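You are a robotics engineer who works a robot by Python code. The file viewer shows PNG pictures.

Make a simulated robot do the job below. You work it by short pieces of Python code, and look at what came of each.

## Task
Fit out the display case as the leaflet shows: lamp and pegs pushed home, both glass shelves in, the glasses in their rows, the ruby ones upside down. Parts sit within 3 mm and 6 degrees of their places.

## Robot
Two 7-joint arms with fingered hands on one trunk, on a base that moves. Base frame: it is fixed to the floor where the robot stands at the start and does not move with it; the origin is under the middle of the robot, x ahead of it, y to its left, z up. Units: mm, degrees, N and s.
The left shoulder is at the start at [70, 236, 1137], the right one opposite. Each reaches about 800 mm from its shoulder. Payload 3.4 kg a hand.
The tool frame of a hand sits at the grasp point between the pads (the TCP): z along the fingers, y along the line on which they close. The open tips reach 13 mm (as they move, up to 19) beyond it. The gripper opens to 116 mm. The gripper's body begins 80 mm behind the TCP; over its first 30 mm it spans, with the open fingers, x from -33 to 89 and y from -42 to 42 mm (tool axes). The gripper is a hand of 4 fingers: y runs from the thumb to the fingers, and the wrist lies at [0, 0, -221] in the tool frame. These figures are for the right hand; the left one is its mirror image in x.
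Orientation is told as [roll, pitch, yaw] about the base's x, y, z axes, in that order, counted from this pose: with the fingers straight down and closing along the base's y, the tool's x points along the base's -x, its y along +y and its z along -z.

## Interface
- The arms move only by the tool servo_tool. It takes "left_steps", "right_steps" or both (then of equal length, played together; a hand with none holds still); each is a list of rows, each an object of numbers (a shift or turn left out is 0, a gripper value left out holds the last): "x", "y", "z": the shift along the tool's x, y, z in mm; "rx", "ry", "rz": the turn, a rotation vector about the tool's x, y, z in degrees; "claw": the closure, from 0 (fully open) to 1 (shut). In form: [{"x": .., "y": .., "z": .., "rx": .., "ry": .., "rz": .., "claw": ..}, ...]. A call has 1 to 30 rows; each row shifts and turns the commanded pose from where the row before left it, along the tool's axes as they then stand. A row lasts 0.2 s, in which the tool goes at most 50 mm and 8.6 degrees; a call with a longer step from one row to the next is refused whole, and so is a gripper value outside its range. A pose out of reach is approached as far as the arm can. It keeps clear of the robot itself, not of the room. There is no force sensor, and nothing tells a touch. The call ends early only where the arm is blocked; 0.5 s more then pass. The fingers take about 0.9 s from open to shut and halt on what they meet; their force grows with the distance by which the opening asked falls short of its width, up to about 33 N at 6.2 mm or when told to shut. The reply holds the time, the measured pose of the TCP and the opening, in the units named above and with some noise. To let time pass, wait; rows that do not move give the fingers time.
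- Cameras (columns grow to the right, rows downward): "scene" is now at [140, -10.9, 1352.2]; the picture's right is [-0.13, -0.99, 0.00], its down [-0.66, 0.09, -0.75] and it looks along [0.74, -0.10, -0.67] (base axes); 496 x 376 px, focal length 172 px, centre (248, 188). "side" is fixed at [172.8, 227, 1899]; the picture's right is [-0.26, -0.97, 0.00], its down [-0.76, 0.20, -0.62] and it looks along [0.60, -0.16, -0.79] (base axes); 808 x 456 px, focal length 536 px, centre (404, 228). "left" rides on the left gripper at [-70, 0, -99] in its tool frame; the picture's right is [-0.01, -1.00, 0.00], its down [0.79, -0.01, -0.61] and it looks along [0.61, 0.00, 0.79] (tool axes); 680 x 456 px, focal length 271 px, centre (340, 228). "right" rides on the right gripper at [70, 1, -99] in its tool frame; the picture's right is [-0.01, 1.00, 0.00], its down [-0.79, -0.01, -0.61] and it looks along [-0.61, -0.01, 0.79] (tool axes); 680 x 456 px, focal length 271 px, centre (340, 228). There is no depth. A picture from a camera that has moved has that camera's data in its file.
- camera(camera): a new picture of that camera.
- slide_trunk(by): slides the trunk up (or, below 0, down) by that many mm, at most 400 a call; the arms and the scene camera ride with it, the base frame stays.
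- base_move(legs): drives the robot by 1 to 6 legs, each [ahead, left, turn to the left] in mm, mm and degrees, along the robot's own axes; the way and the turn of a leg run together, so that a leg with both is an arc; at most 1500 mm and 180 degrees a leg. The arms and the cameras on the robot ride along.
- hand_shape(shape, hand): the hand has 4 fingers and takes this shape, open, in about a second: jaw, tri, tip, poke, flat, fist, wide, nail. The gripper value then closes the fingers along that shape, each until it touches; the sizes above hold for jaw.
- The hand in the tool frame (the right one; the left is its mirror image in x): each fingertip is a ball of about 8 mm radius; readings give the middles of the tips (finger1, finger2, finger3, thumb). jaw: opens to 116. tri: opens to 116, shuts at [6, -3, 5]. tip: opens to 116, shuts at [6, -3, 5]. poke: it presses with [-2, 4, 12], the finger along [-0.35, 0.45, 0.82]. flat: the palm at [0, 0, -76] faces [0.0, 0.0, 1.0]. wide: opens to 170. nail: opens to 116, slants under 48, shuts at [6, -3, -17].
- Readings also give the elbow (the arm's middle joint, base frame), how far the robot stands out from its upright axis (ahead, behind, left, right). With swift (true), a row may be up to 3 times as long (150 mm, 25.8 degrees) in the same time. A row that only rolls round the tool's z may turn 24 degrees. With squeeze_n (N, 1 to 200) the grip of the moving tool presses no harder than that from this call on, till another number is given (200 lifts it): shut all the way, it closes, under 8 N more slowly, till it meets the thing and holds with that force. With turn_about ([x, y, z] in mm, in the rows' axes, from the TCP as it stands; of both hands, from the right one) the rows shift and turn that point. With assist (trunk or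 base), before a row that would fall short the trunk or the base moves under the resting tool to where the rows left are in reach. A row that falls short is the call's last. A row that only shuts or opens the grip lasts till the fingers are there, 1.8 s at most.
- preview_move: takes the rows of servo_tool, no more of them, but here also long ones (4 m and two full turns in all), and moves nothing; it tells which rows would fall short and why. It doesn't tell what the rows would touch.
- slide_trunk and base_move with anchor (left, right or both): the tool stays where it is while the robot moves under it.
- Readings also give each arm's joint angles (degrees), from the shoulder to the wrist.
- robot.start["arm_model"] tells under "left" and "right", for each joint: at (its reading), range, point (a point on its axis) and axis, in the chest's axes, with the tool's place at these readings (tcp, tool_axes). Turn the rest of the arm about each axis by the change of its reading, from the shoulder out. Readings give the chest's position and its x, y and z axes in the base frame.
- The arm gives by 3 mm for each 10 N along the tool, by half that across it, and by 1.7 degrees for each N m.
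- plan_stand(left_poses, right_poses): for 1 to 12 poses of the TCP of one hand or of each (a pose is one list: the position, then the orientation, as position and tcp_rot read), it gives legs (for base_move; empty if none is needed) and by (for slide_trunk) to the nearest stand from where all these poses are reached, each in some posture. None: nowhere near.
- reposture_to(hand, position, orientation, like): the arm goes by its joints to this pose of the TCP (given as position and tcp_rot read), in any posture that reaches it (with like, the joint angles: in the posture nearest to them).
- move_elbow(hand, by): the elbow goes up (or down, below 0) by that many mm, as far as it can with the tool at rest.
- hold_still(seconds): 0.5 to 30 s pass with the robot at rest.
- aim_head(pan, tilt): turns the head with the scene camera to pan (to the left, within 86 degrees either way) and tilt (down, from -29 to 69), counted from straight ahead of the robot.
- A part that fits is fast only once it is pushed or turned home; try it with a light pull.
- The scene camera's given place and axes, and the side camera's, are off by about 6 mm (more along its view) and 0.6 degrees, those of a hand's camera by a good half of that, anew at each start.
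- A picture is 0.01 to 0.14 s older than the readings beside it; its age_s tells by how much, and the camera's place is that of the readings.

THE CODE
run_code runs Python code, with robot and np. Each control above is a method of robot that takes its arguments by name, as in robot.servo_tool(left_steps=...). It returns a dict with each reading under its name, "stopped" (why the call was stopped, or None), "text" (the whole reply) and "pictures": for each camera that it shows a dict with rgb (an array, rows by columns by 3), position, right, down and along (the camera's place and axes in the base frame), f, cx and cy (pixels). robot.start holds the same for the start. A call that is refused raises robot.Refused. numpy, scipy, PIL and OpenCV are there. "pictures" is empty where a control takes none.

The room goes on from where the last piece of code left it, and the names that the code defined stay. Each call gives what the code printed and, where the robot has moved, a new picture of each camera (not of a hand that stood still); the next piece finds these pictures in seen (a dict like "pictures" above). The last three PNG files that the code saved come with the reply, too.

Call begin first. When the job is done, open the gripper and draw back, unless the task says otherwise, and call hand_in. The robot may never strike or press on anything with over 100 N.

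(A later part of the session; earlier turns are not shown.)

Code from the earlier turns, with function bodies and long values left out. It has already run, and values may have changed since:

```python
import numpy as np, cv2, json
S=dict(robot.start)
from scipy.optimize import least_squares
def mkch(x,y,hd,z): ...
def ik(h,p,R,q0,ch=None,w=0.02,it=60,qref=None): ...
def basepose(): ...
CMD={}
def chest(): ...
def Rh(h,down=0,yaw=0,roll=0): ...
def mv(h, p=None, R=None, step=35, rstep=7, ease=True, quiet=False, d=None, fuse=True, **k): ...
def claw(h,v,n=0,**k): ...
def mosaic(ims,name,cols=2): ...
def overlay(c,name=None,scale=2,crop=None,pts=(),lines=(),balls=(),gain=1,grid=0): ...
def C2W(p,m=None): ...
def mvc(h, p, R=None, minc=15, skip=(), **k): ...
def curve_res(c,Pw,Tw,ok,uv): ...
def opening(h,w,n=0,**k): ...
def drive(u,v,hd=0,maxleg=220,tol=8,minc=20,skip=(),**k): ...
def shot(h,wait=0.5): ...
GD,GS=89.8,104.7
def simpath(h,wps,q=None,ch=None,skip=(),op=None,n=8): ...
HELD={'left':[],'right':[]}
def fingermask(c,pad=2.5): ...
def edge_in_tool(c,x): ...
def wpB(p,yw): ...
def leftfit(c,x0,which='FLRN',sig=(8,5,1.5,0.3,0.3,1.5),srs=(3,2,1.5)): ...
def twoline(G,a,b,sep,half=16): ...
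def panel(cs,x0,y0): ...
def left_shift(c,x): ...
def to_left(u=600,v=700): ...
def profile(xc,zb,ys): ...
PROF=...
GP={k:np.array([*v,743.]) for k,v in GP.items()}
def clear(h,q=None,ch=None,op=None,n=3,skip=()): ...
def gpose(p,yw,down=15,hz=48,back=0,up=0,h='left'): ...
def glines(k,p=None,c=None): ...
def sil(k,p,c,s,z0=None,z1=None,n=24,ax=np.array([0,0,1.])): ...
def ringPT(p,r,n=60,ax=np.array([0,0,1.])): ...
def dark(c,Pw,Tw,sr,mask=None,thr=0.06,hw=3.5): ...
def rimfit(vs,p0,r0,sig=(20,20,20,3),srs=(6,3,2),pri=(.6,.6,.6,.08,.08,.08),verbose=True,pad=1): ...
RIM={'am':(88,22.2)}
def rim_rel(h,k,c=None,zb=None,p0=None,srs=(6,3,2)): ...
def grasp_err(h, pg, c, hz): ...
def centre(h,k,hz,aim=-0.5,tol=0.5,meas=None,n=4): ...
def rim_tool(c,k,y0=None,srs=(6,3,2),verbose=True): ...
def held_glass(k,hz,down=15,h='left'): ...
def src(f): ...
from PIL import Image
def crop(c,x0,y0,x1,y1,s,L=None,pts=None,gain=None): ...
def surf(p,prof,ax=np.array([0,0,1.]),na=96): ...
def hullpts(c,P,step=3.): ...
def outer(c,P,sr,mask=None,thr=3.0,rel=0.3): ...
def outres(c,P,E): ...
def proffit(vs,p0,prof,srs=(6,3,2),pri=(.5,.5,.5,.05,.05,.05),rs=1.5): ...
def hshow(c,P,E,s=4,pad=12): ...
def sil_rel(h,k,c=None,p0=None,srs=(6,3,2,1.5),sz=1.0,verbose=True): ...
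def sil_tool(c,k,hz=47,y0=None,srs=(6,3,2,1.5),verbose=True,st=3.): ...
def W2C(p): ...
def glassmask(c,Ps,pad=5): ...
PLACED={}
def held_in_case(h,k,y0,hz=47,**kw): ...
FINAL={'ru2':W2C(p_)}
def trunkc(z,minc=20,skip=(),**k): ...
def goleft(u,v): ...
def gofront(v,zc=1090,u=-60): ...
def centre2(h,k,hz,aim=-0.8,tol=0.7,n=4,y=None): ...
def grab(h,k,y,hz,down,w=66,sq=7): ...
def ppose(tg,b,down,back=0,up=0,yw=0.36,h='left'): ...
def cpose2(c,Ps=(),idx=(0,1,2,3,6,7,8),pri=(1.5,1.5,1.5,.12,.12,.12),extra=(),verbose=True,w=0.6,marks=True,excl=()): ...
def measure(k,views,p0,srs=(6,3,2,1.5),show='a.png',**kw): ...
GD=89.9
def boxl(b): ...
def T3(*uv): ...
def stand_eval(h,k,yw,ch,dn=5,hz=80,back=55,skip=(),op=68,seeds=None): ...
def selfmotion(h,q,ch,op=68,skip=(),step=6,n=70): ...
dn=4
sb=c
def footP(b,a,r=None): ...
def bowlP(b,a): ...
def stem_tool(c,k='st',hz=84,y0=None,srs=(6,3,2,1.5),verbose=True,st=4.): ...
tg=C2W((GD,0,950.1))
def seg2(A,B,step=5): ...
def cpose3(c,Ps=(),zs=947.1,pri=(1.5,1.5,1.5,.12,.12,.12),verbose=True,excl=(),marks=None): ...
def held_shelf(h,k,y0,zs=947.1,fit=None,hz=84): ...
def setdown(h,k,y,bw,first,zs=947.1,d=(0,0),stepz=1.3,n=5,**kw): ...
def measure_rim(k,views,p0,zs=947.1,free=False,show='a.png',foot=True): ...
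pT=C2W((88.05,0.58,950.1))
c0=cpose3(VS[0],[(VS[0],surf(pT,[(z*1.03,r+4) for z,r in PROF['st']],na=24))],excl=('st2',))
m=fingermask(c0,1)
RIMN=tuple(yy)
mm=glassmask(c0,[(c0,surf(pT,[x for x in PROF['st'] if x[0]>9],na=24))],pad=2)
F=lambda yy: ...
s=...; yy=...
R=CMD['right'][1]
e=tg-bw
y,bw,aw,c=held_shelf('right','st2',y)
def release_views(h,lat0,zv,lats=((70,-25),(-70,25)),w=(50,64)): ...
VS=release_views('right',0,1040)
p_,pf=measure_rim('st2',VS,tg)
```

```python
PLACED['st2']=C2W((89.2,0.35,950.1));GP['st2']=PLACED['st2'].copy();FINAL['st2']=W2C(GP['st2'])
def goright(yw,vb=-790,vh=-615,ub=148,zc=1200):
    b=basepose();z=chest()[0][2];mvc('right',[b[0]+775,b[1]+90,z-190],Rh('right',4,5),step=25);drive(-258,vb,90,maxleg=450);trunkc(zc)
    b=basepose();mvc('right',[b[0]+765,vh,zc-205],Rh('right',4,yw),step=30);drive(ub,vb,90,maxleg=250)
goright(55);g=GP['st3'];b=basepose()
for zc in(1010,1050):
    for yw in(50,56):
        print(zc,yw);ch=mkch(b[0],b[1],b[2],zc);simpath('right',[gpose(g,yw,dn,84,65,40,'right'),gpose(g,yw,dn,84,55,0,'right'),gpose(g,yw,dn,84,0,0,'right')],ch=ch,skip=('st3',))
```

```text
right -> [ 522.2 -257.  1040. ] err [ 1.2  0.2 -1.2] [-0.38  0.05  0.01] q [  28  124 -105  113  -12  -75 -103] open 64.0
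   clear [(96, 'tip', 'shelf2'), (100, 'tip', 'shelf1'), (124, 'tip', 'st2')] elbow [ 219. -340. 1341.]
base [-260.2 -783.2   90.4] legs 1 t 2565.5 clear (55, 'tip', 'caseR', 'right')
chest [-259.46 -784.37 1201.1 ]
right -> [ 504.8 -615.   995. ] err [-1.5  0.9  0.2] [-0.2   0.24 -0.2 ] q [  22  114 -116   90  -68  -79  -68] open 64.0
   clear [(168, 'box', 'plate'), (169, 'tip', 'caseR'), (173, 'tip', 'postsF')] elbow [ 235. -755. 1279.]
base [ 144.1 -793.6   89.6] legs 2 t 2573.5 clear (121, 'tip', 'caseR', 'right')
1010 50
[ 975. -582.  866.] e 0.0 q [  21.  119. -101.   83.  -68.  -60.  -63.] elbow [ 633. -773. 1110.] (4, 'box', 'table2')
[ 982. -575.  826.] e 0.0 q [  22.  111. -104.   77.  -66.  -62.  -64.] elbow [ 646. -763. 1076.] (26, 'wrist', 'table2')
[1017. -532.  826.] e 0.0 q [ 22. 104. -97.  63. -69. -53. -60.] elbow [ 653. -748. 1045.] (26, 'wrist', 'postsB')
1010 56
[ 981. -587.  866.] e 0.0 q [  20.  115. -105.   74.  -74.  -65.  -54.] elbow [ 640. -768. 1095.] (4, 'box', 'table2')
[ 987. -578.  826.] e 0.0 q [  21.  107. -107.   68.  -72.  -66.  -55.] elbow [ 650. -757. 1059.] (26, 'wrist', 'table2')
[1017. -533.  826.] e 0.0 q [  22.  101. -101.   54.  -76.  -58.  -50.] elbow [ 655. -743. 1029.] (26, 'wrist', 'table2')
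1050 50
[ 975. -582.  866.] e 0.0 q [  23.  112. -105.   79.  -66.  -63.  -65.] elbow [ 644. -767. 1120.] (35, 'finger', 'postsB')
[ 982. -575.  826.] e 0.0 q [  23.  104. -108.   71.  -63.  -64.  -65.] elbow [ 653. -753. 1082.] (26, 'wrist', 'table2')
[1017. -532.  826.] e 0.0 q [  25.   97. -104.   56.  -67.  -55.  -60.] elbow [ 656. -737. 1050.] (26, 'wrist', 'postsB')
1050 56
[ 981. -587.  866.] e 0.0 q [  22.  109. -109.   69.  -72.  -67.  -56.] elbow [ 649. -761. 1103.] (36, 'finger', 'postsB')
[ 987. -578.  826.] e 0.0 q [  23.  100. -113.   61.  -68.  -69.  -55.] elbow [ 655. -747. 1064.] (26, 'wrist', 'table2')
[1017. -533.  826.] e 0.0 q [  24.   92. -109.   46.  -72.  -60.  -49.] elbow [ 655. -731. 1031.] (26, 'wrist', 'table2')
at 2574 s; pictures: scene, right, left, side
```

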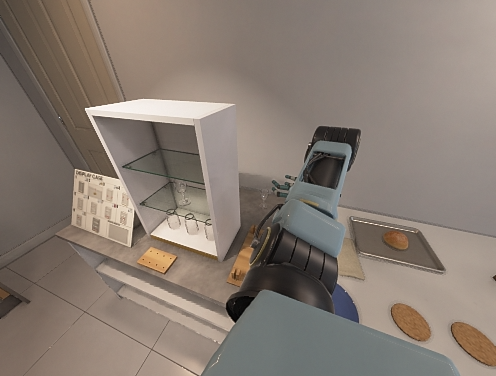

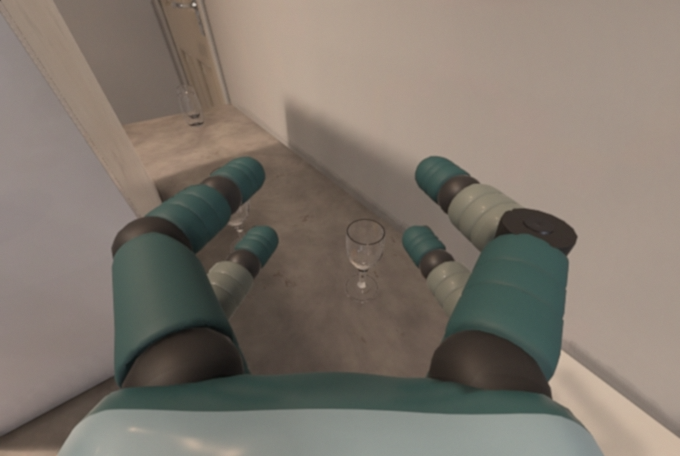

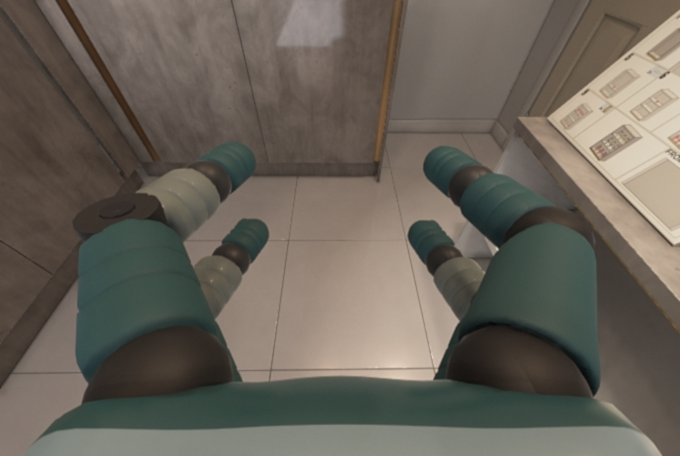

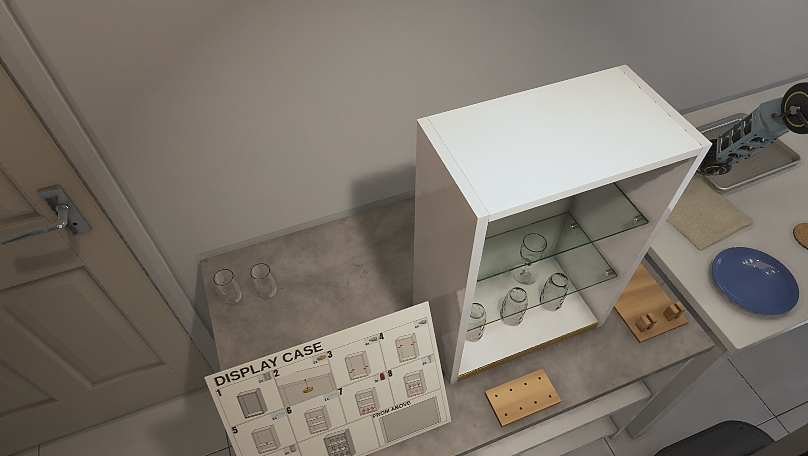

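```python
yw=52;GP['st3'][2]=740.3;GP['st1'][2]=740.3;g=GP['st3'];opening('right',70)
mvc('right',[965,-595,1010],Rh('right',dn,yw),step=25);trunkc(1050)
mvc('right',*gpose(g,yw,dn,84,58,0,'right'),step=12,minc=12);c=shot('right');pg,_=rim_rel('right','st3',c);GP['st3'][:2]=pg[:2]
mvc('right',*gpose(g,yw,dn,84,25,0,'right'),step=10,minc=10,skip=('st3',));c=shot('right');pg,_=rim_rel('right','st3',c);GP['st3'][:2]=pg[:2]
mvc('right',*gpose(g,yw,dn,84,0,0,'right'),step=8,minc=10,skip=('st3',))
def centre3(h,k,hz,aim=-1.5,sa=0.7,tol=0.7,n=4,y=None,fit=None,hzaim=None):
    for i in range(n):
        c=shot(h);y,b,a=(fit or stem_tool)(c,k,hz=hz,y0=y,st=0.3);p,R=CMD[h];d=R@(b-[0,0,4.5]);f=np.r_[R[:2,2],0];f/=np.linalg.norm(f);s=np.r_[R[:2,1],0];s/=np.linalg.norm(s)
        ea,es=d@f-aim,d@s-sa;ez=0 if hzaim is None else hzaim+d[2]
        if abs(ea)<tol*1.3 and abs(es)<tol and abs(ez)<1.5:break
        assert abs(ea)<9 and abs(es)<7 and abs(ez)<6
        dd=f*ea+s*es+[0,0,ez];mv(h,d=dd,step=3,quiet=True);y=y.copy();y[:3]-=R.T@dd
    return y,c
y,c=centre3('right','st3',84,hzaim=82.5)
Image.fromarray(crop(c['tshow'][0],240,100,440,370,3,c['rings'],gain=1.6)).save('a.png')
```

```text
right opening 69.6 [[18.9, 43.7, 4.5], [-18.9, 41.9, 5.3], [-18.9, -41.9, 4.9], [17.5, -43.4, 4.9]]
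right -> [ 965. -595. 1010.] err [-1.2  1.3  1.2] [-0.05 -0.23  0.11] q [  22  113 -109   80  -67  -68  -64] open 70.1
   clear [(135, 'tip', 'wall'), (145, 'tip', 'st3'), (148, 'finger', 'caseK')] elbow [ 647. -763. 1269.]
chest [ 146.53 -789.86 1051.2 ]
right -> [ 981.53 -578.24  824.61] err [-1.3  1.  -0.7] [ 0.21 -0.06  0.1 ] q [  23  103 -111   69  -64  -68  -62] open 70.1
   clear [(23, 'wrist', 'table2'), (27, 'box', 'table'), (37, 'tip', 'st3')] elbow [ 653. -746. 1077.]
rim [1018.88 -532.45  851.42   21.63] [55] res 0.22
right -> [1000.73 -555.69  824.61] err [-0.7  0.8  0.1] [ 0.46 -0.07  0.29] q [  24   99 -109   61  -66  -63  -59] open 70.1
   clear [(23, 'wrist', 'table2'), (26, 'box', 'table'), (41, 'wrist', 'postsB')] elbow [ 654. -738. 1063.]
rim [1018.52 -530.75  851.97   21.63] [59] res 0.27
right -> [1015.75 -534.29  824.61] err [ 0.4 -1.   0.8] [0.28 0.03 0.19] q [  24   96 -107   54  -68  -59  -56] open 70.1
   clear [(23, 'wrist', 'table2'), (27, 'box', 'table'), (34, 'wrist', 'postsB')] elbow [ 656. -730. 1049.]
  mid(tool) [0.66 0.17 4.55] tilt fwd 0.0 side 0.2 base: ahead 0.0 side -0.1 below 83.3 n 60 39 res 0.28
  mid(tool) [1.02 1.4  3.  ] tilt fwd -0.0 side 0.2 base: ahead -1.4 side 1.2 below 82.9 n 60 39 res 0.25
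  mid(tool) [1.56 0.4  3.2 ] tilt fwd 0.1 side 0.1 base: ahead -1.3 side 0.3 below 82.4 n 60 38 res 0.24
at 2587 s; pictures: scene, right, left, side, a.png
```

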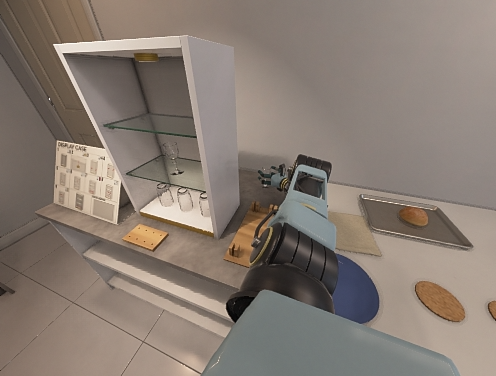

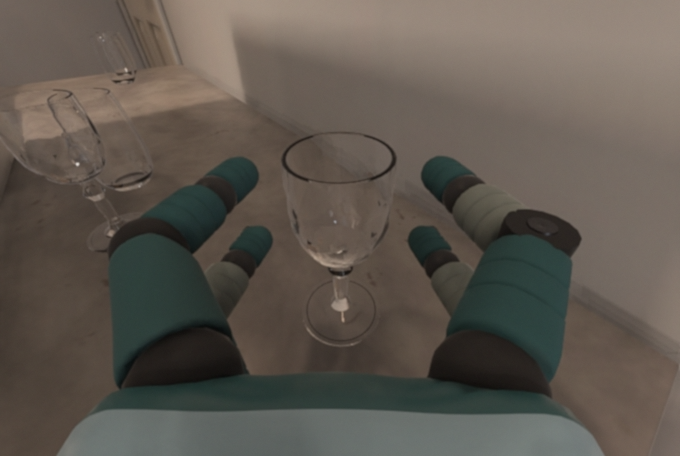

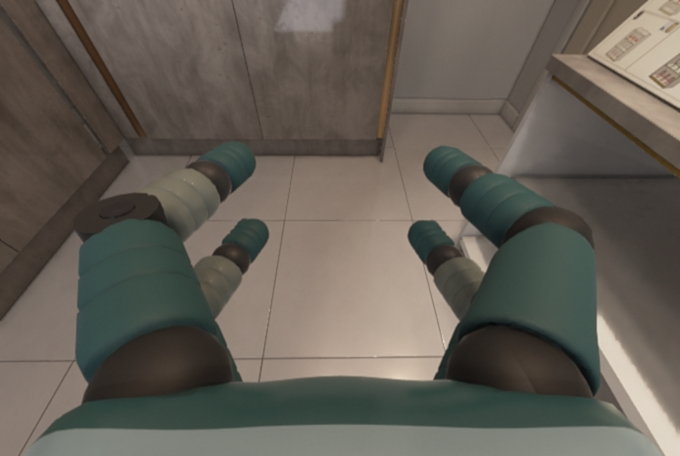

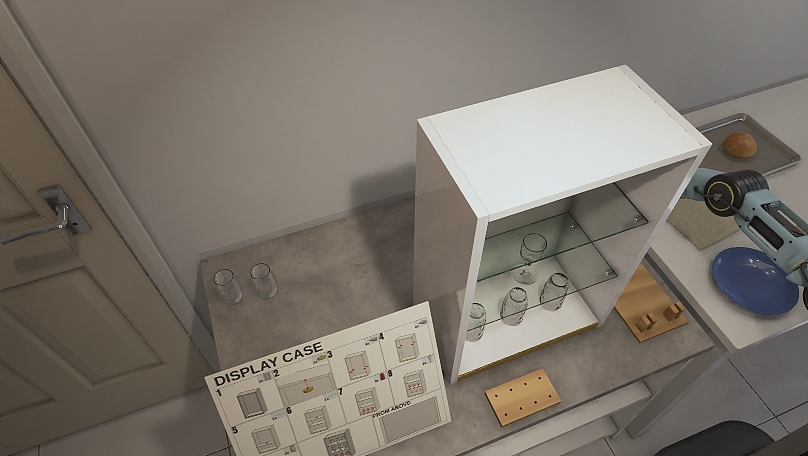

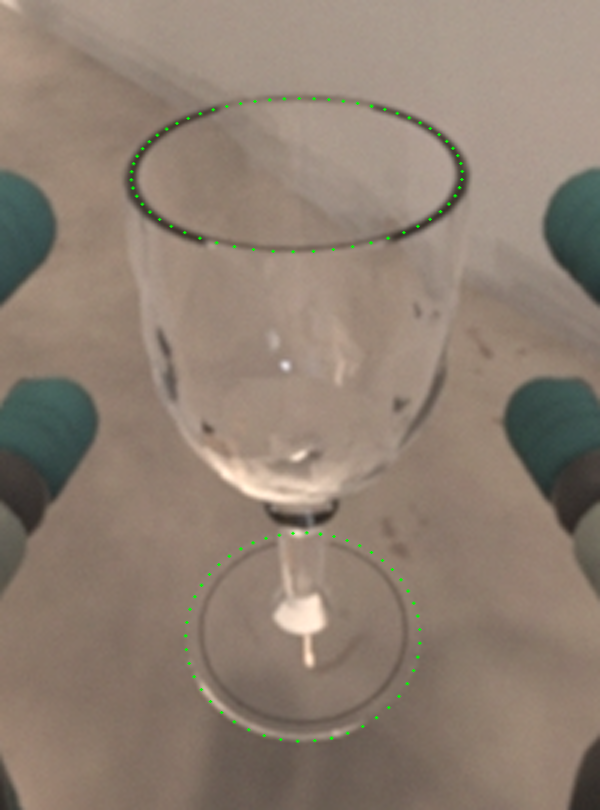

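```python
def grab3(h,k,y,fit=None,w=57,sq=6,hz=84):
    fit=fit or stem_tool;opening(h,w);claw(h,1,squeeze_n=sq);c=shot(h);y,b,a=fit(c,k,hz=hz,y0=y)
    held_glass(k,-(b-[0,0,4.5])@c['tool'][1][2],dn,h);mv(h,d=[0,0,25],step=5,quiet=True);c=shot(h);y,b,a=fit(c,k,hz=hz,y0=y);print(S[h+'_opening']);assert 30<S[h+'_opening']<55;return y
y=grab3('right','st3',y)
trunkc(1190,minc=12);mvc('right',[940,-620,985],Rh('right',dn,35),step=20);mvc('right',[930,-700,1000],Rh('right',dn,5),step=20)
drive(-258,-790,90,maxleg=420);trunkc(1235);tg=C2W((GD+0.3,GS,950.1));drive(-258,tg[1]-90,90,maxleg=550)
c=shot('right');y,b_,a_=stem_tool(c,y0=y);print(CMD['right'][0])
```

```text
right opening 55.9 [[18.9, 35.5, 4.0], [-18.5, 35.6, 5.1], [-18.7, -35.6, 4.2], [18.3, -36.6, 4.1]]
right opening 38.4 [[19.2, 28.0, 3.2], [-18.2, 23.8, 4.5], [-19.0, -24.2, 5.4], [17.9, -28.7, 4.7]]
  mid(tool) [1.58 0.68 3.34] tilt fwd 0.4 side 0.0 base: ahead -1.6 side 0.6 below 82.3 n 50 40 res 0.21
  mid(tool) [1.61 0.61 3.1 ] tilt fwd 0.7 side 0.0 base: ahead -2.3 side 0.6 below 82.3 n 50 35 res 0.20
37.4
chest [ 147.16 -791.35 1187.  ]
right -> [ 940. -620.  985.] err [1.1 0.4 1.8] [-0.03 -0.15 -0.1 ] q [  27  119 -108   99  -47  -67  -86] open 37.4
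   clear [(145, 'box', 'postsB'), (155, 'finger', 'caseK'), (155, 'finger', 'caseR')] elbow [ 632. -780. 1278.]
right -> [ 930. -700. 1000.] err [0.  2.5 1.3] [-0.13 -0.01 -0.2 ] q [  30  124 -105  112  -12  -74 -106] open 37.4
   clear [(158, 'held', 'postsB'), (165, 'held', 'table2'), (175, 'wrist', 'plate')] elbow [ 620. -796. 1298.]
base [-258.8 -788.7   90.3] legs 2 t 2601.7 clear (127, 'held', 'postsF', 'right')
chest [-255.19 -788.38 1234.3 ]
base [-253.4 -244.9   90.1] legs 2 t 2608.0 clear (44, 'held', 'caseR', 'right')
  mid(tool) [1.42 0.64 4.02] tilt fwd 1.0 side -0.5 base: ahead -1.9 side 1.4 below 82.5 n 32 63 res 0.28
[ 530.07 -144.33 1047.  ]
at 2608 s; pictures: scene, right, left, side
```

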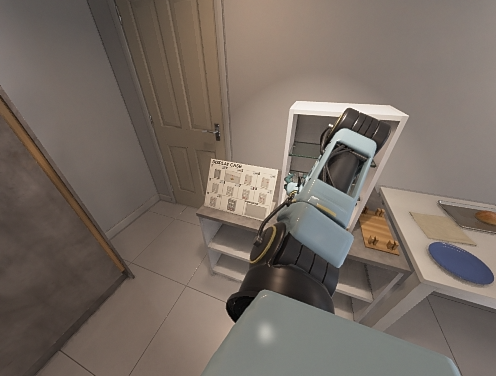

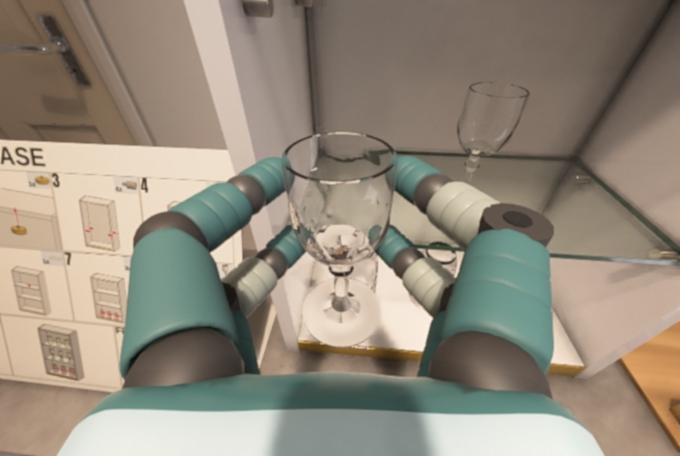

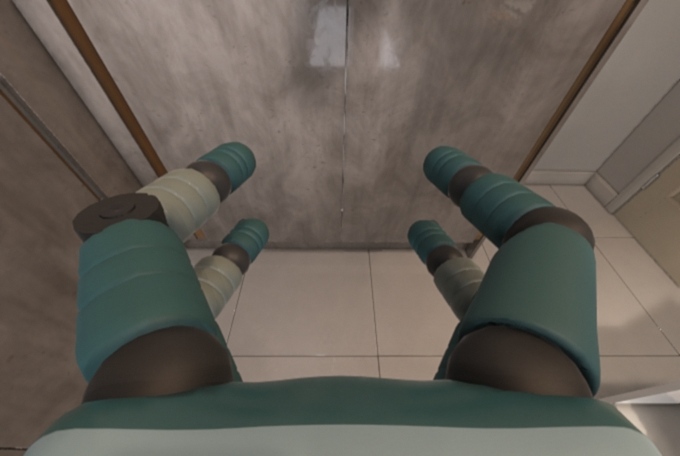

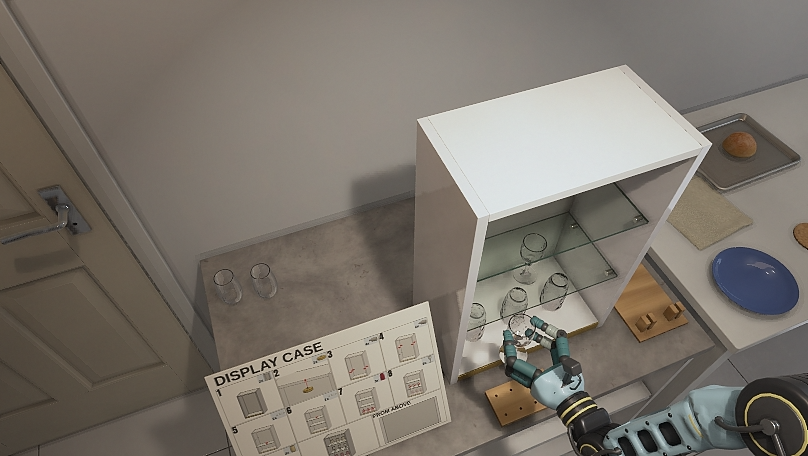

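```python
d2=3.1
mvc('right',*ppose(tg,b_,d2,140,12,h='right'),step=15);y,bw,aw,c=held_shelf('right','st3',y)
mvc('right',*ppose(tg,b_,d2,70,8,h='right'),step=15,skip=('shelf1',));y,bw,aw,c=held_shelf('right','st3',y)
mvc('right',*ppose(tg,b_,d2,0,5.5,h='right'),step=10,skip=('shelf1',),minc=4);y,bw,aw,c=held_shelf('right','st3',y)
Image.fromarray(crop(c['tshow'][0],240,100,440,370,3,c['rings'],pts=c['EF'][:,:2],gain=1.3)).save('a.png')
```

```text
right -> [ 543.54 -154.61 1044.89] err [-0.9  0.6 -0.6] [ 0.01  0.   -0.06] q [  31  122 -104  109   -7  -75 -108] open 37.4
   clear [(40, 'held', 'shelf1'), (62, 'tip', 'caseL'), (66, 'held', 'shelf2')] elbow [ 228. -242. 1337.]
  mid(tool) [1.56 0.6  3.69] tilt fwd 0.3 side -0.4 base: ahead -1.2 side 1.2 below 82.4 n 34 63 res 0.21
  cam shift(W) [ 0.35 -1.29 -0.74] rot [ 0.24  0.   -0.21] edges [(28, -0.1), (18, 0.4), (18, 0.3), (32, -0.1)] ridges [(26, -0.3), (28, -0.2), (13, -0.3), (7, -0.9), (33, -0.1)]
  base in case [-50.91 104.05 960.72] | by readings [-51.92 105.55 961.03] | by CMD [-50.6  104.65 962.26] tilt [0.2 0.5] mid in case [-50.6  104.73]
right -> [ 613.54 -154.17 1040.89] err [-0.4  0.7  0.8] [-0.02 -0.   -0.16] q [  30  115 -104   91   -6  -63 -106] open 37.4
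   clear [(29, 'finger', 'caseL'), (38, 'held', 'pegLF1'), (55, 'held', 'shelf2')] elbow [ 242. -221. 1309.]
  mid(tool) [1.61 0.67 3.48] tilt fwd 0.2 side -0.4 base: ahead -1.2 side 1.2 below 82.3 n 38 60 res 0.21
  cam shift(W) [-0.06 -1.59 -1.45] rot [ 0.03  0.02 -0.18] edges [(13, 0.0), (14, 0.0)] ridges [(24, -0.2), (24, 0.3), (7, 0.2), (7, -0.7), (23, -0.0)]
  base in case [ 18.22 104.77 956.82] | by readings [ 18.21 106.58 958.22] | by CMD [ 19.61 104.65 958.31] tilt [0.1 0.5] mid in case [ 18.4  105.49]
right -> [ 683.54 -153.73 1038.39] err [-1.  -0.1 -0.3] [-0.02  0.1  -0.16] q [  30  106 -105   68   -4  -50 -103] open 37.4
   clear [(8, 'cam', 'shelf2'), (24, 'finger', 'caseL'), (37, 'finger', 'st2')] elbow [ 251. -199. 1272.]
  mid(tool) [1.63 0.68 3.76] tilt fwd 0.3 side -0.4 base: ahead -1.1 side 1.3 below 82.3 n 50 56 res 0.27
  cam shift(W) [ 0.13 -0.42  0.09] rot [-0.    0.01 -0.04] edges [] ridges [(19, 0.0), (2, 0.9), (4, -0.2), (3, -0.2), (5, -0.2)]
  base in case [ 88.37 105.11 955.9 ] | by readings [ 88.25 105.61 955.81] | by CMD [ 89.66 104.58 955.82] tilt [0.2 0.4] mid in case [ 88.67 105.75]
at 2616 s; pictures: scene, right, side, a.png
```

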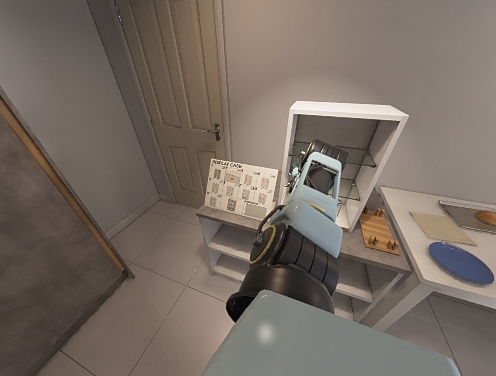

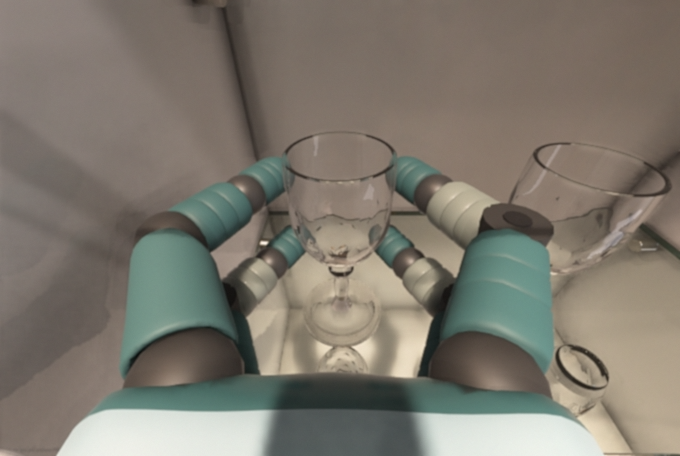

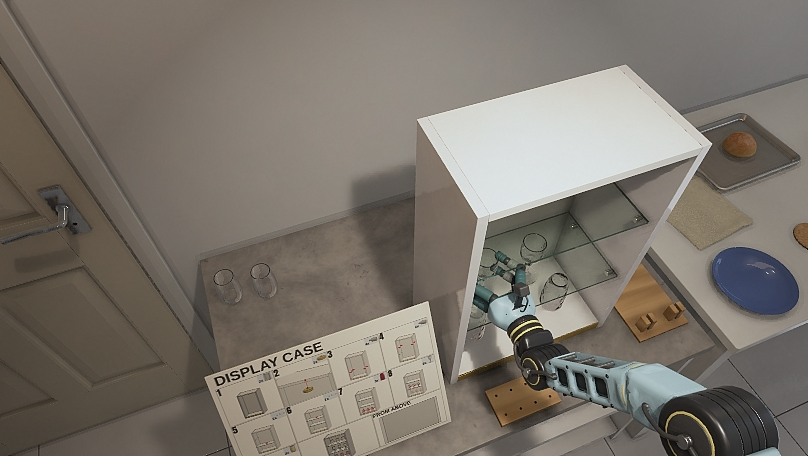

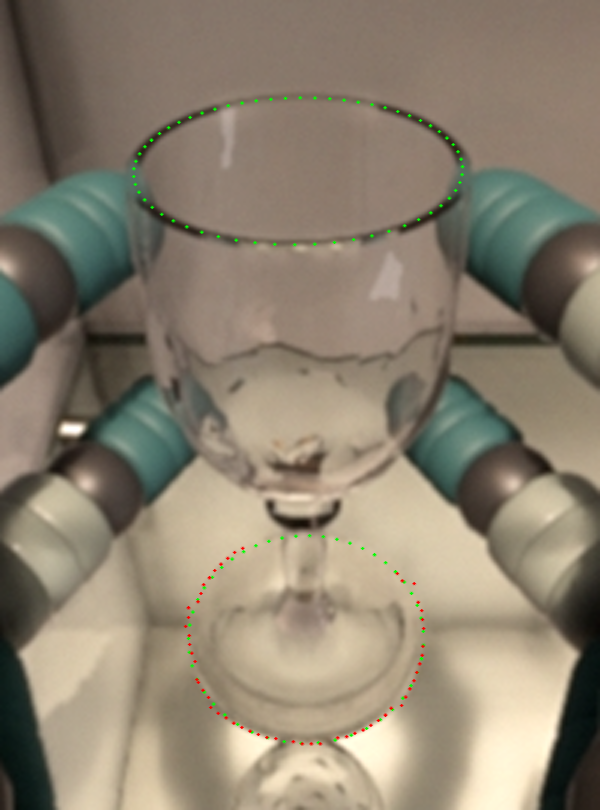

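```python
cc=cpose3(c,[c['tshow'][:2]],verbose=False);print('st2 seen at',W2C(rim_rel('right','st2',cc,p0=PLACED['st2'])[0]).round(2))
y,bw,aw,c=setdown('right','st3',y,bw,4.6,d=(1.3,-0.2),n=3)
```

```text
rim [ 686.69 -258.49 1061.46   21.63] [52] res 0.39
st2 seen at [ 88.62   1.06 950.46]
  mid(tool) [1.69 0.63 3.64] tilt fwd 0.3 side -0.2 base: ahead -1.3 side 1.0 below 82.3 n 50 59 res 0.23
  cam shift(W) [ 0.05 -0.41  0.68] rot [ 0.02  0.03 -0.03] edges [] ridges [(19, 0.1), None, (3, 0.2), (4, -0.3), (3, -0.3)]
  base in case [ 88.73 105.51 950.71] | by readings [ 88.64 106.04 950.01] | by CMD [ 90.79 104.69 951.28] tilt [0.3 0.2] mid in case [ 89.19 105.83]
  >> z 950.71 lag -0.58
  mid(tool) [1.9  0.67 3.62] tilt fwd 0.0 side 0.0 base: ahead -0.8 side 0.6 below 82.1 n 51 53 res 0.28
  cam shift(W) [-0.49 -0.07 -0.25] rot [-0.01  0.01 -0.02] edges [] ridges [(19, 0.1), None, (3, -0.1), (5, -0.2), (3, -0.1)]
  base in case [ 89.61 105.43 950.41] | by readings [ 90.13 105.55 950.68] | by CMD [ 91.09 104.96 950.2 ] tilt [ 0. -0.] mid in case [ 89.64 105.42]
  >> z 950.41 lag 0.41
  mid(tool) [2.11 0.67 3.67] tilt fwd 0.1 side 0.1 base: ahead -0.8 side 0.5 below 81.8 n 50 58 res 0.32
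  cam shift(W) [-0.24 -0.38 -0.12] rot [-0.01  0.02 -0.01] edges [] ridges [(19, 0.1), None, (3, -0.0), (5, -0.2), (3, -0.1)]
  base in case [ 89.8  105.45 950.32] | by readings [ 90.06 105.9  950.45] | by CMD [ 90.95 105.11 949.11] tilt [ 0.  -0.1] mid in case [ 89.87 105.28]
  >> z 950.32 lag 1.62
at 2620 s; pictures: scene, right, side
```

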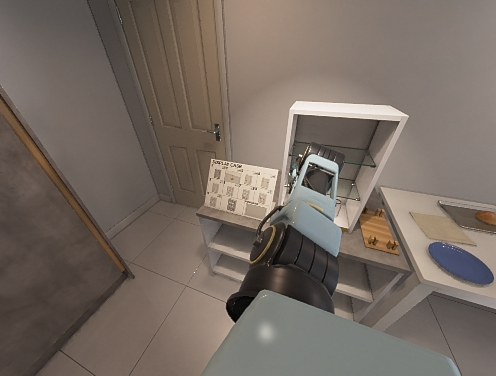

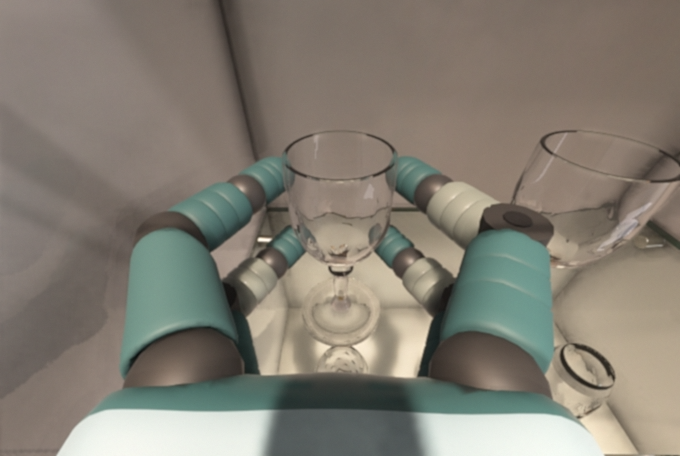

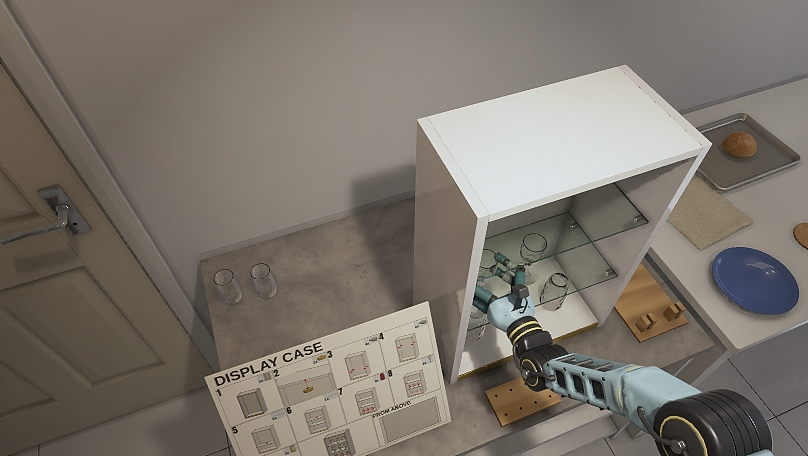

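```python
mv('right',d=[0,0,1.0],step=2,quiet=True);GP['st3']=tg.copy();VS3=release_views('right',GS,1040,lats=((40,22),(-30,35)))
p_,pf=measure_rim('st3',VS3,tg,show='b.png');mosaic(VS3[-2:],'a.png')
```

```text
right opening 50.0 [[18.8, 34.4, 3.7], [-19.5, 33.0, 4.7], [-19.5, -33.7, 4.5], [18.7, -32.3, 3.2]]
right opening 62.6 [[18.8, 39.7, 4.5], [-18.8, 38.3, 5.0], [-19.3, -39.5, 4.9], [19.1, -39.8, 3.9]]
  cam shift(W) [-0.12 -0.47 -0.01] rot [-0.    0.02 -0.01] edges [] ridges [(20, 0.0), None, (3, -0.0), (1, -0.6), (3, -0.1)]
  cam shift(W) [ 0.43 -0.33 -0.49] rot [ 0.09  0.03 -0.13] edges [(9, 0.2), (9, -0.1)] ridges [(27, -0.4), (19, 0.5), (11, 0.1), (8, -0.6), (18, -0.0)]
  cam shift(W) [-0.42 -1.16 -1.18] rot [ 0.14 -0.06 -0.11] edges [(13, -0.2), (2, -0.3), (14, 0.3), (6, 0.3)] ridges [(27, -0.2), (26, 0.1), (20, 0.1), (16, -0.4), (28, 0.0)]
  cam shift(W) [ 0.85  0.14 -0.6 ] rot [0.01 0.   0.02] edges [(20, 0.1), (22, -0.1)] ridges [(11, -0.5), (12, 0.1), (29, 0.1), (16, -0.1), (25, 0.0)]
  cam shift(W) [-0.36  0.06  0.31] rot [ 0.   -0.02 -0.01] edges [(27, 0.2), (24, -0.3)] ridges [(9, -0.8), (13, 0.1), (20, 0.0), (3, -0.1), (19, 0.1)]
   view 0 [ 90.86 105.46] 60 res 0.45
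   view 1 [ 89.21 105.89] 58 res 0.32
   view 2 [ 86.89 105.72] 47 res 0.23
   view 3 [ 88.51 105.22] 36 res 0.12
   view 4 [ 90.39 105.67] 25 res 0.16
st3 rim fixed [  90.17  105.6  1060.96] res 0.51
st3 rim free [  90.97  105.68 1060.64] H 110.54 r 21.84 res 0.56
  foot [ 90.66 105.63 950.2 ] r 26.05 [49, 25, 25, 32, 19] res 0.47
at 2632 s; pictures: scene, right, side, a.png
```

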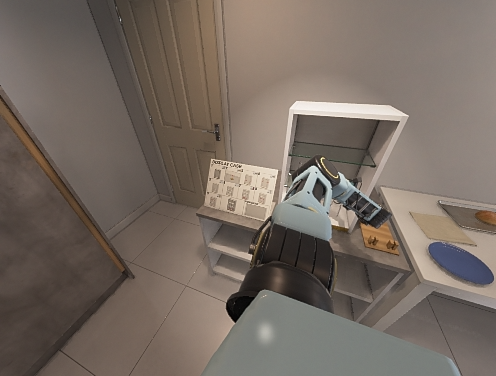

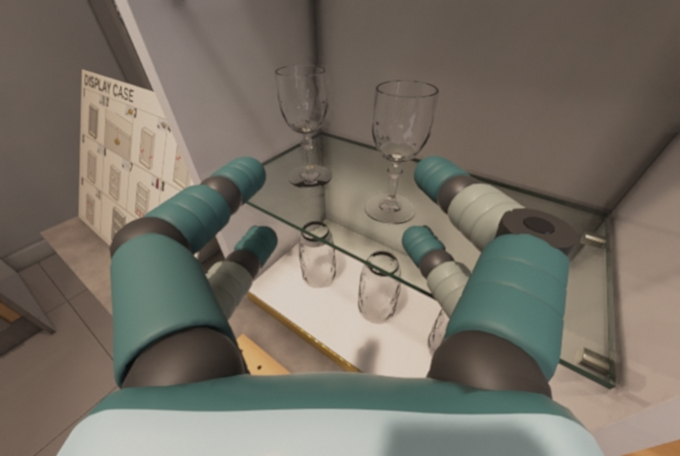

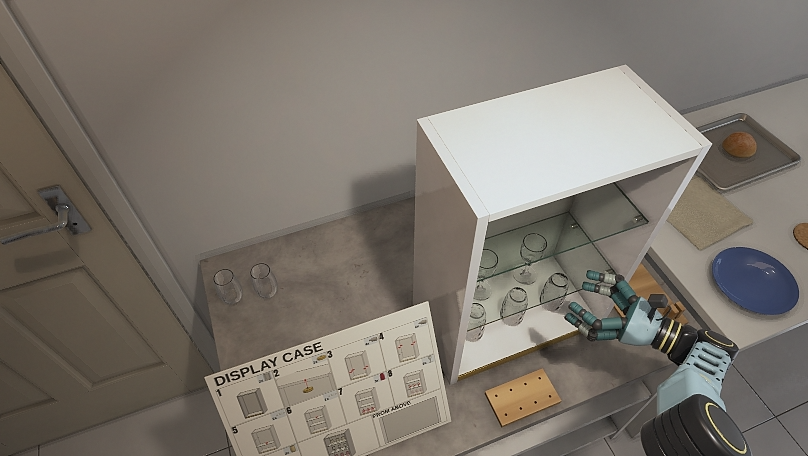

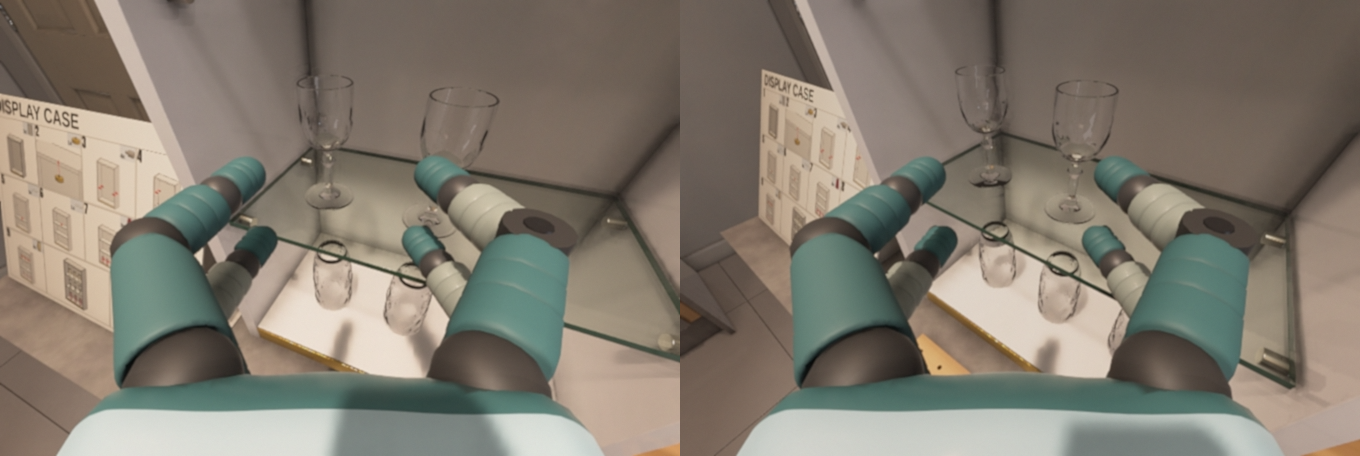

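```python
PLACED['st3']=C2W((90.5,105.6,950.1));GP['st3']=PLACED['st3'].copy();FINAL['st3']=W2C(GP['st3'])
mvc('right',C2W((-70,GS-20,1040)),Rh('right',4,10),step=25)
goright(70,vh=-600);g=GP['st1'];b=basepose()
for bv,zc in[(-720,1020),(-720,1050),(-680,1030),(-760,1020)]:
    for yw in(84,90):
        print(bv,zc,yw);ch=mkch(b[0],bv,90,zc);q,e=ik('right',*gpose(g,yw,dn,84,130,50,'right'),S['right_joint angles'],ch);simpath('right',[gpose(g,yw,dn,84,58,0,'right'),gpose(g,yw,dn,84,0,0,'right')],q=q,ch=ch,skip=('st1',))
```

```text
right -> [ 527.55 -175.85 1040.  ] err [-1.1  1.3  0.7] [-0.06  0.19 -0.2 ] q [   5  121 -100  111  -16  -78  -84] open 62.9
   clear [(83, 'tip', 'caseL'), (88, 'tip', 'shelf2'), (97, 'tip', 'shelf1')] elbow [ 232. -190. 1351.]
right -> [ 521.6 -154.9 1049.3] err [-1.5  0.4 -0.3] [-0.12  0.29  0.1 ] q [  6 123 -94 115  -7 -77 -92] open 62.9
   clear [(75, 'tip', 'caseL'), (91, 'tip', 'shelf2'), (104, 'tip', 'pegLF2')] elbow [ 225. -190. 1362.]
base [-262.3 -790.6   89.7] legs 2 t 2639.0 clear (62, 'tip', 'caseR', 'right')
chest [-261.26 -788.69 1200.7 ]
right -> [ 502.7 -600.   995. ] err [ 1.8 -0.2  0.3] [-0.25  0.19  0.1 ] q [  -3  104 -104   72  -70  -91  -54] open 63.2
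   clear [(151, 'tip', 'caseR'), (166, 'wrist', 'plate'), (168, 'box', 'postsF')] elbow [ 243. -726. 1242.]
base [ 152.6 -789.8   89.9] legs 2 t 2648.0 clear (113, 'tip', 'caseK', 'right')
-720 1020 84
[ 906. -410.  825.] e 0.0 q [ -3. 102. -84.  61. -89. -79. -49.] elbow [ 663. -648. 1050.] (13, 'wrist', 'postsB')
[ 912. -352.  825.] e 0.0 q [ -0.  98. -72.  56. -99. -68. -46.] elbow [ 664. -643. 1032.] (13, 'wrist', 'postsB')
-720 1020 90
[ 913. -410.  825.] e 0.0 q [ -0.  95. -85.  46. -97. -84. -40.] elbow [ 664. -649. 1016.] (28, 'box', 'table')
[ 913. -352.  825.] e 0.0 q [   6.   92.  -74.   42. -111.  -73.  -37.] elbow [ 663. -642. 1001.] (28, 'box', 'table')
-720 1050 84
[ 906. -410.  825.] e 0.0 q [ -0.  96. -85.  56. -91. -79. -49.] elbow [ 664. -650. 1051.] (13, 'wrist', 'postsB')
[ 912. -352.  825.] e 0.0 q [   5.   92.  -75.   50. -102.  -68.  -46.] elbow [ 663. -643. 1032.] (13, 'wrist', 'postsB')
-720 1050 90
[ 913. -410.  825.] e 0.0 q [  4.  88. -88.  38. -98. -84. -40.] elbow [ 662. -648. 1012.] (28, 'box', 'table')
[ 913. -352.  825.] e 0.0 q [  14.   84.  -81.   33. -112.  -74.  -36.] elbow [ 658. -634.  997.] (28, 'box', 'table')
-680 1030 84
[ 906. -410.  825.] e 0.0 q [ -3. 100. -92.  60. -86. -87. -49.] elbow [ 663. -612. 1051.] (13, 'wrist', 'postsB')
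[ 912. -352.  825.] e 0.0 q [  1.  98. -82.  56. -93. -76. -47.] elbow [ 664. -608. 1042.] (13, 'wrist', 'postsB')
-680 1030 90
[ 913. -410.  825.] e 0.0 q [  1.  93. -96.  44. -90. -91. -41.] elbow [ 664. -615. 1015.] (28, 'box', 'table')
[ 913. -352.  825.] e 0.0 q [   7.   92.  -86.   43. -102.  -80.  -40.] elbow [ 664. -608. 1012.] (28, 'box', 'table')
-760 1020 84
[ 906. -410.  825.] e 0.0 q [ -2. 101. -76.  60. -94. -72. -49.] elbow [ 663. -684. 1044.] (13, 'wrist', 'postsB')
[ 912. -352.  825.] e 0.0 q [   2.   94.  -63.   52. -108.  -60.  -44.] elbow [ 664. -679. 1015.] (13, 'wrist', 'postsB')
-760 1020 90
[ 913. -410.  825.] e 0.0 q [   1.   93.  -74.   44. -105.  -76.  -39.] elbow [ 664. -684. 1008.] (28, 'box', 'table')
[ 913. -352.  825.] e 0.0 q [  11.   86.  -63.   36. -125.  -66.  -33.] elbow [ 661. -671.  980.] (28, 'box', 'table')
at 2648 s; pictures: scene, right, left, side
```

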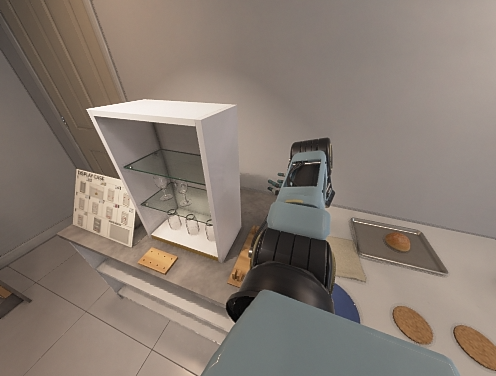

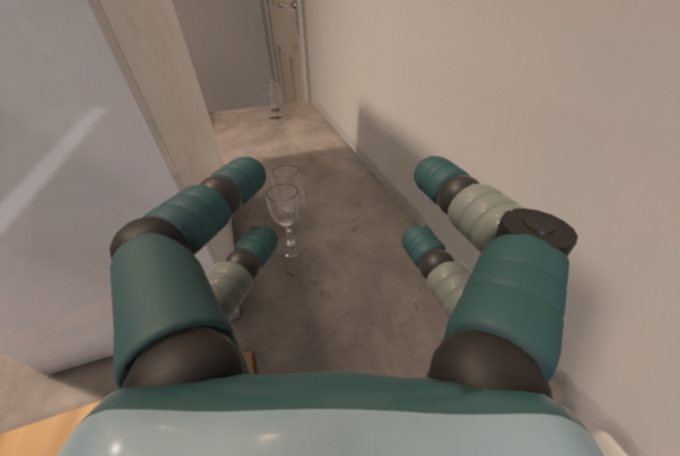

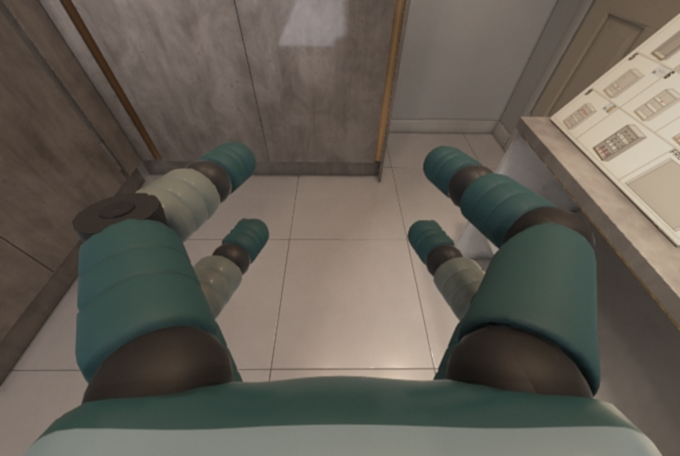

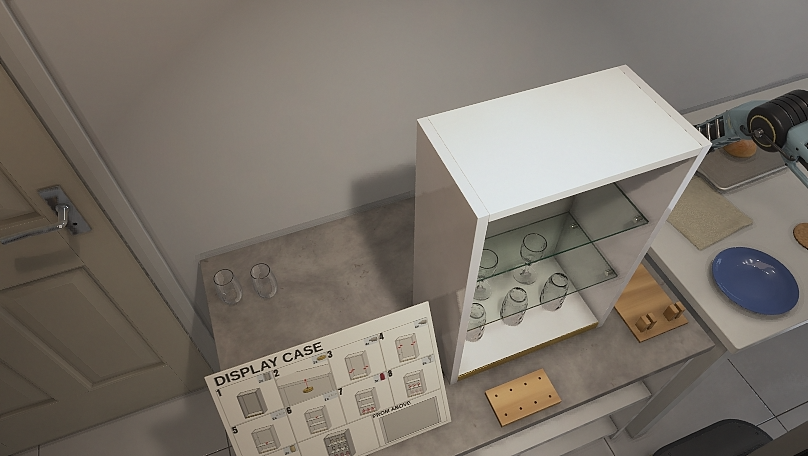

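```python
yw=88;opening('right',70)
mvc('right',[912,-560,1040],Rh('right',dn,yw),step=20);drive(150,-700,90);print(CMD['right'][0]);trunkc(1025)
mvc('right',*gpose(g,yw,dn,84,60,0,'right'),step=12,minc=12);c=shot('right');pg,_=rim_rel('right','st1',c);GP['st1'][:2]=pg[:2]
overlay(c,'a.png',3,crop=(220,40,460,330),lines=glines('st1',pg,c)[:2]+glines('am3',None,c))
```

```text
right opening 68.3 [[19.1, 42.5, 4.1], [-19.3, 42.6, 5.5], [-19.1, -42.8, 5.5], [19.8, -42.2, 4.4]]
right -> [ 912. -560. 1040.] err [-0.1  0.7 -2.6] [0.01 0.14 0.1 ] q [  -4  102 -101   54  -82  -98  -41] open 68.6
   clear [(101, 'tip', 'caseK'), (101, 'tip', 'caseR'), (138, 'tip', 'shelf2')] elbow [ 659. -721. 1227.]
base [ 147.2 -696.9   90.1] legs 1 t 2651.8 clear (46, 'tip', 'caseK', 'right')
[ 909.08 -467.01 1038.7 ]
chest [ 148.78 -697.63 1026.4 ]
right -> [ 910.45 -411.85  824.61] err [ 0.9 -0.2 -0.6] [-0.1  -0.03  0.3 ] q [ -1  95 -91  47 -90 -87 -42] open 68.6
   clear [(28, 'box', 'table'), (30, 'wrist', 'postsB'), (35, 'finger', 'caseK')] elbow [ 660. -628. 1023.]
rim [ 913.42 -350.51  851.84   21.63] [40] res 0.15
at 2657 s; pictures: scene, right, left, side, a.png
```

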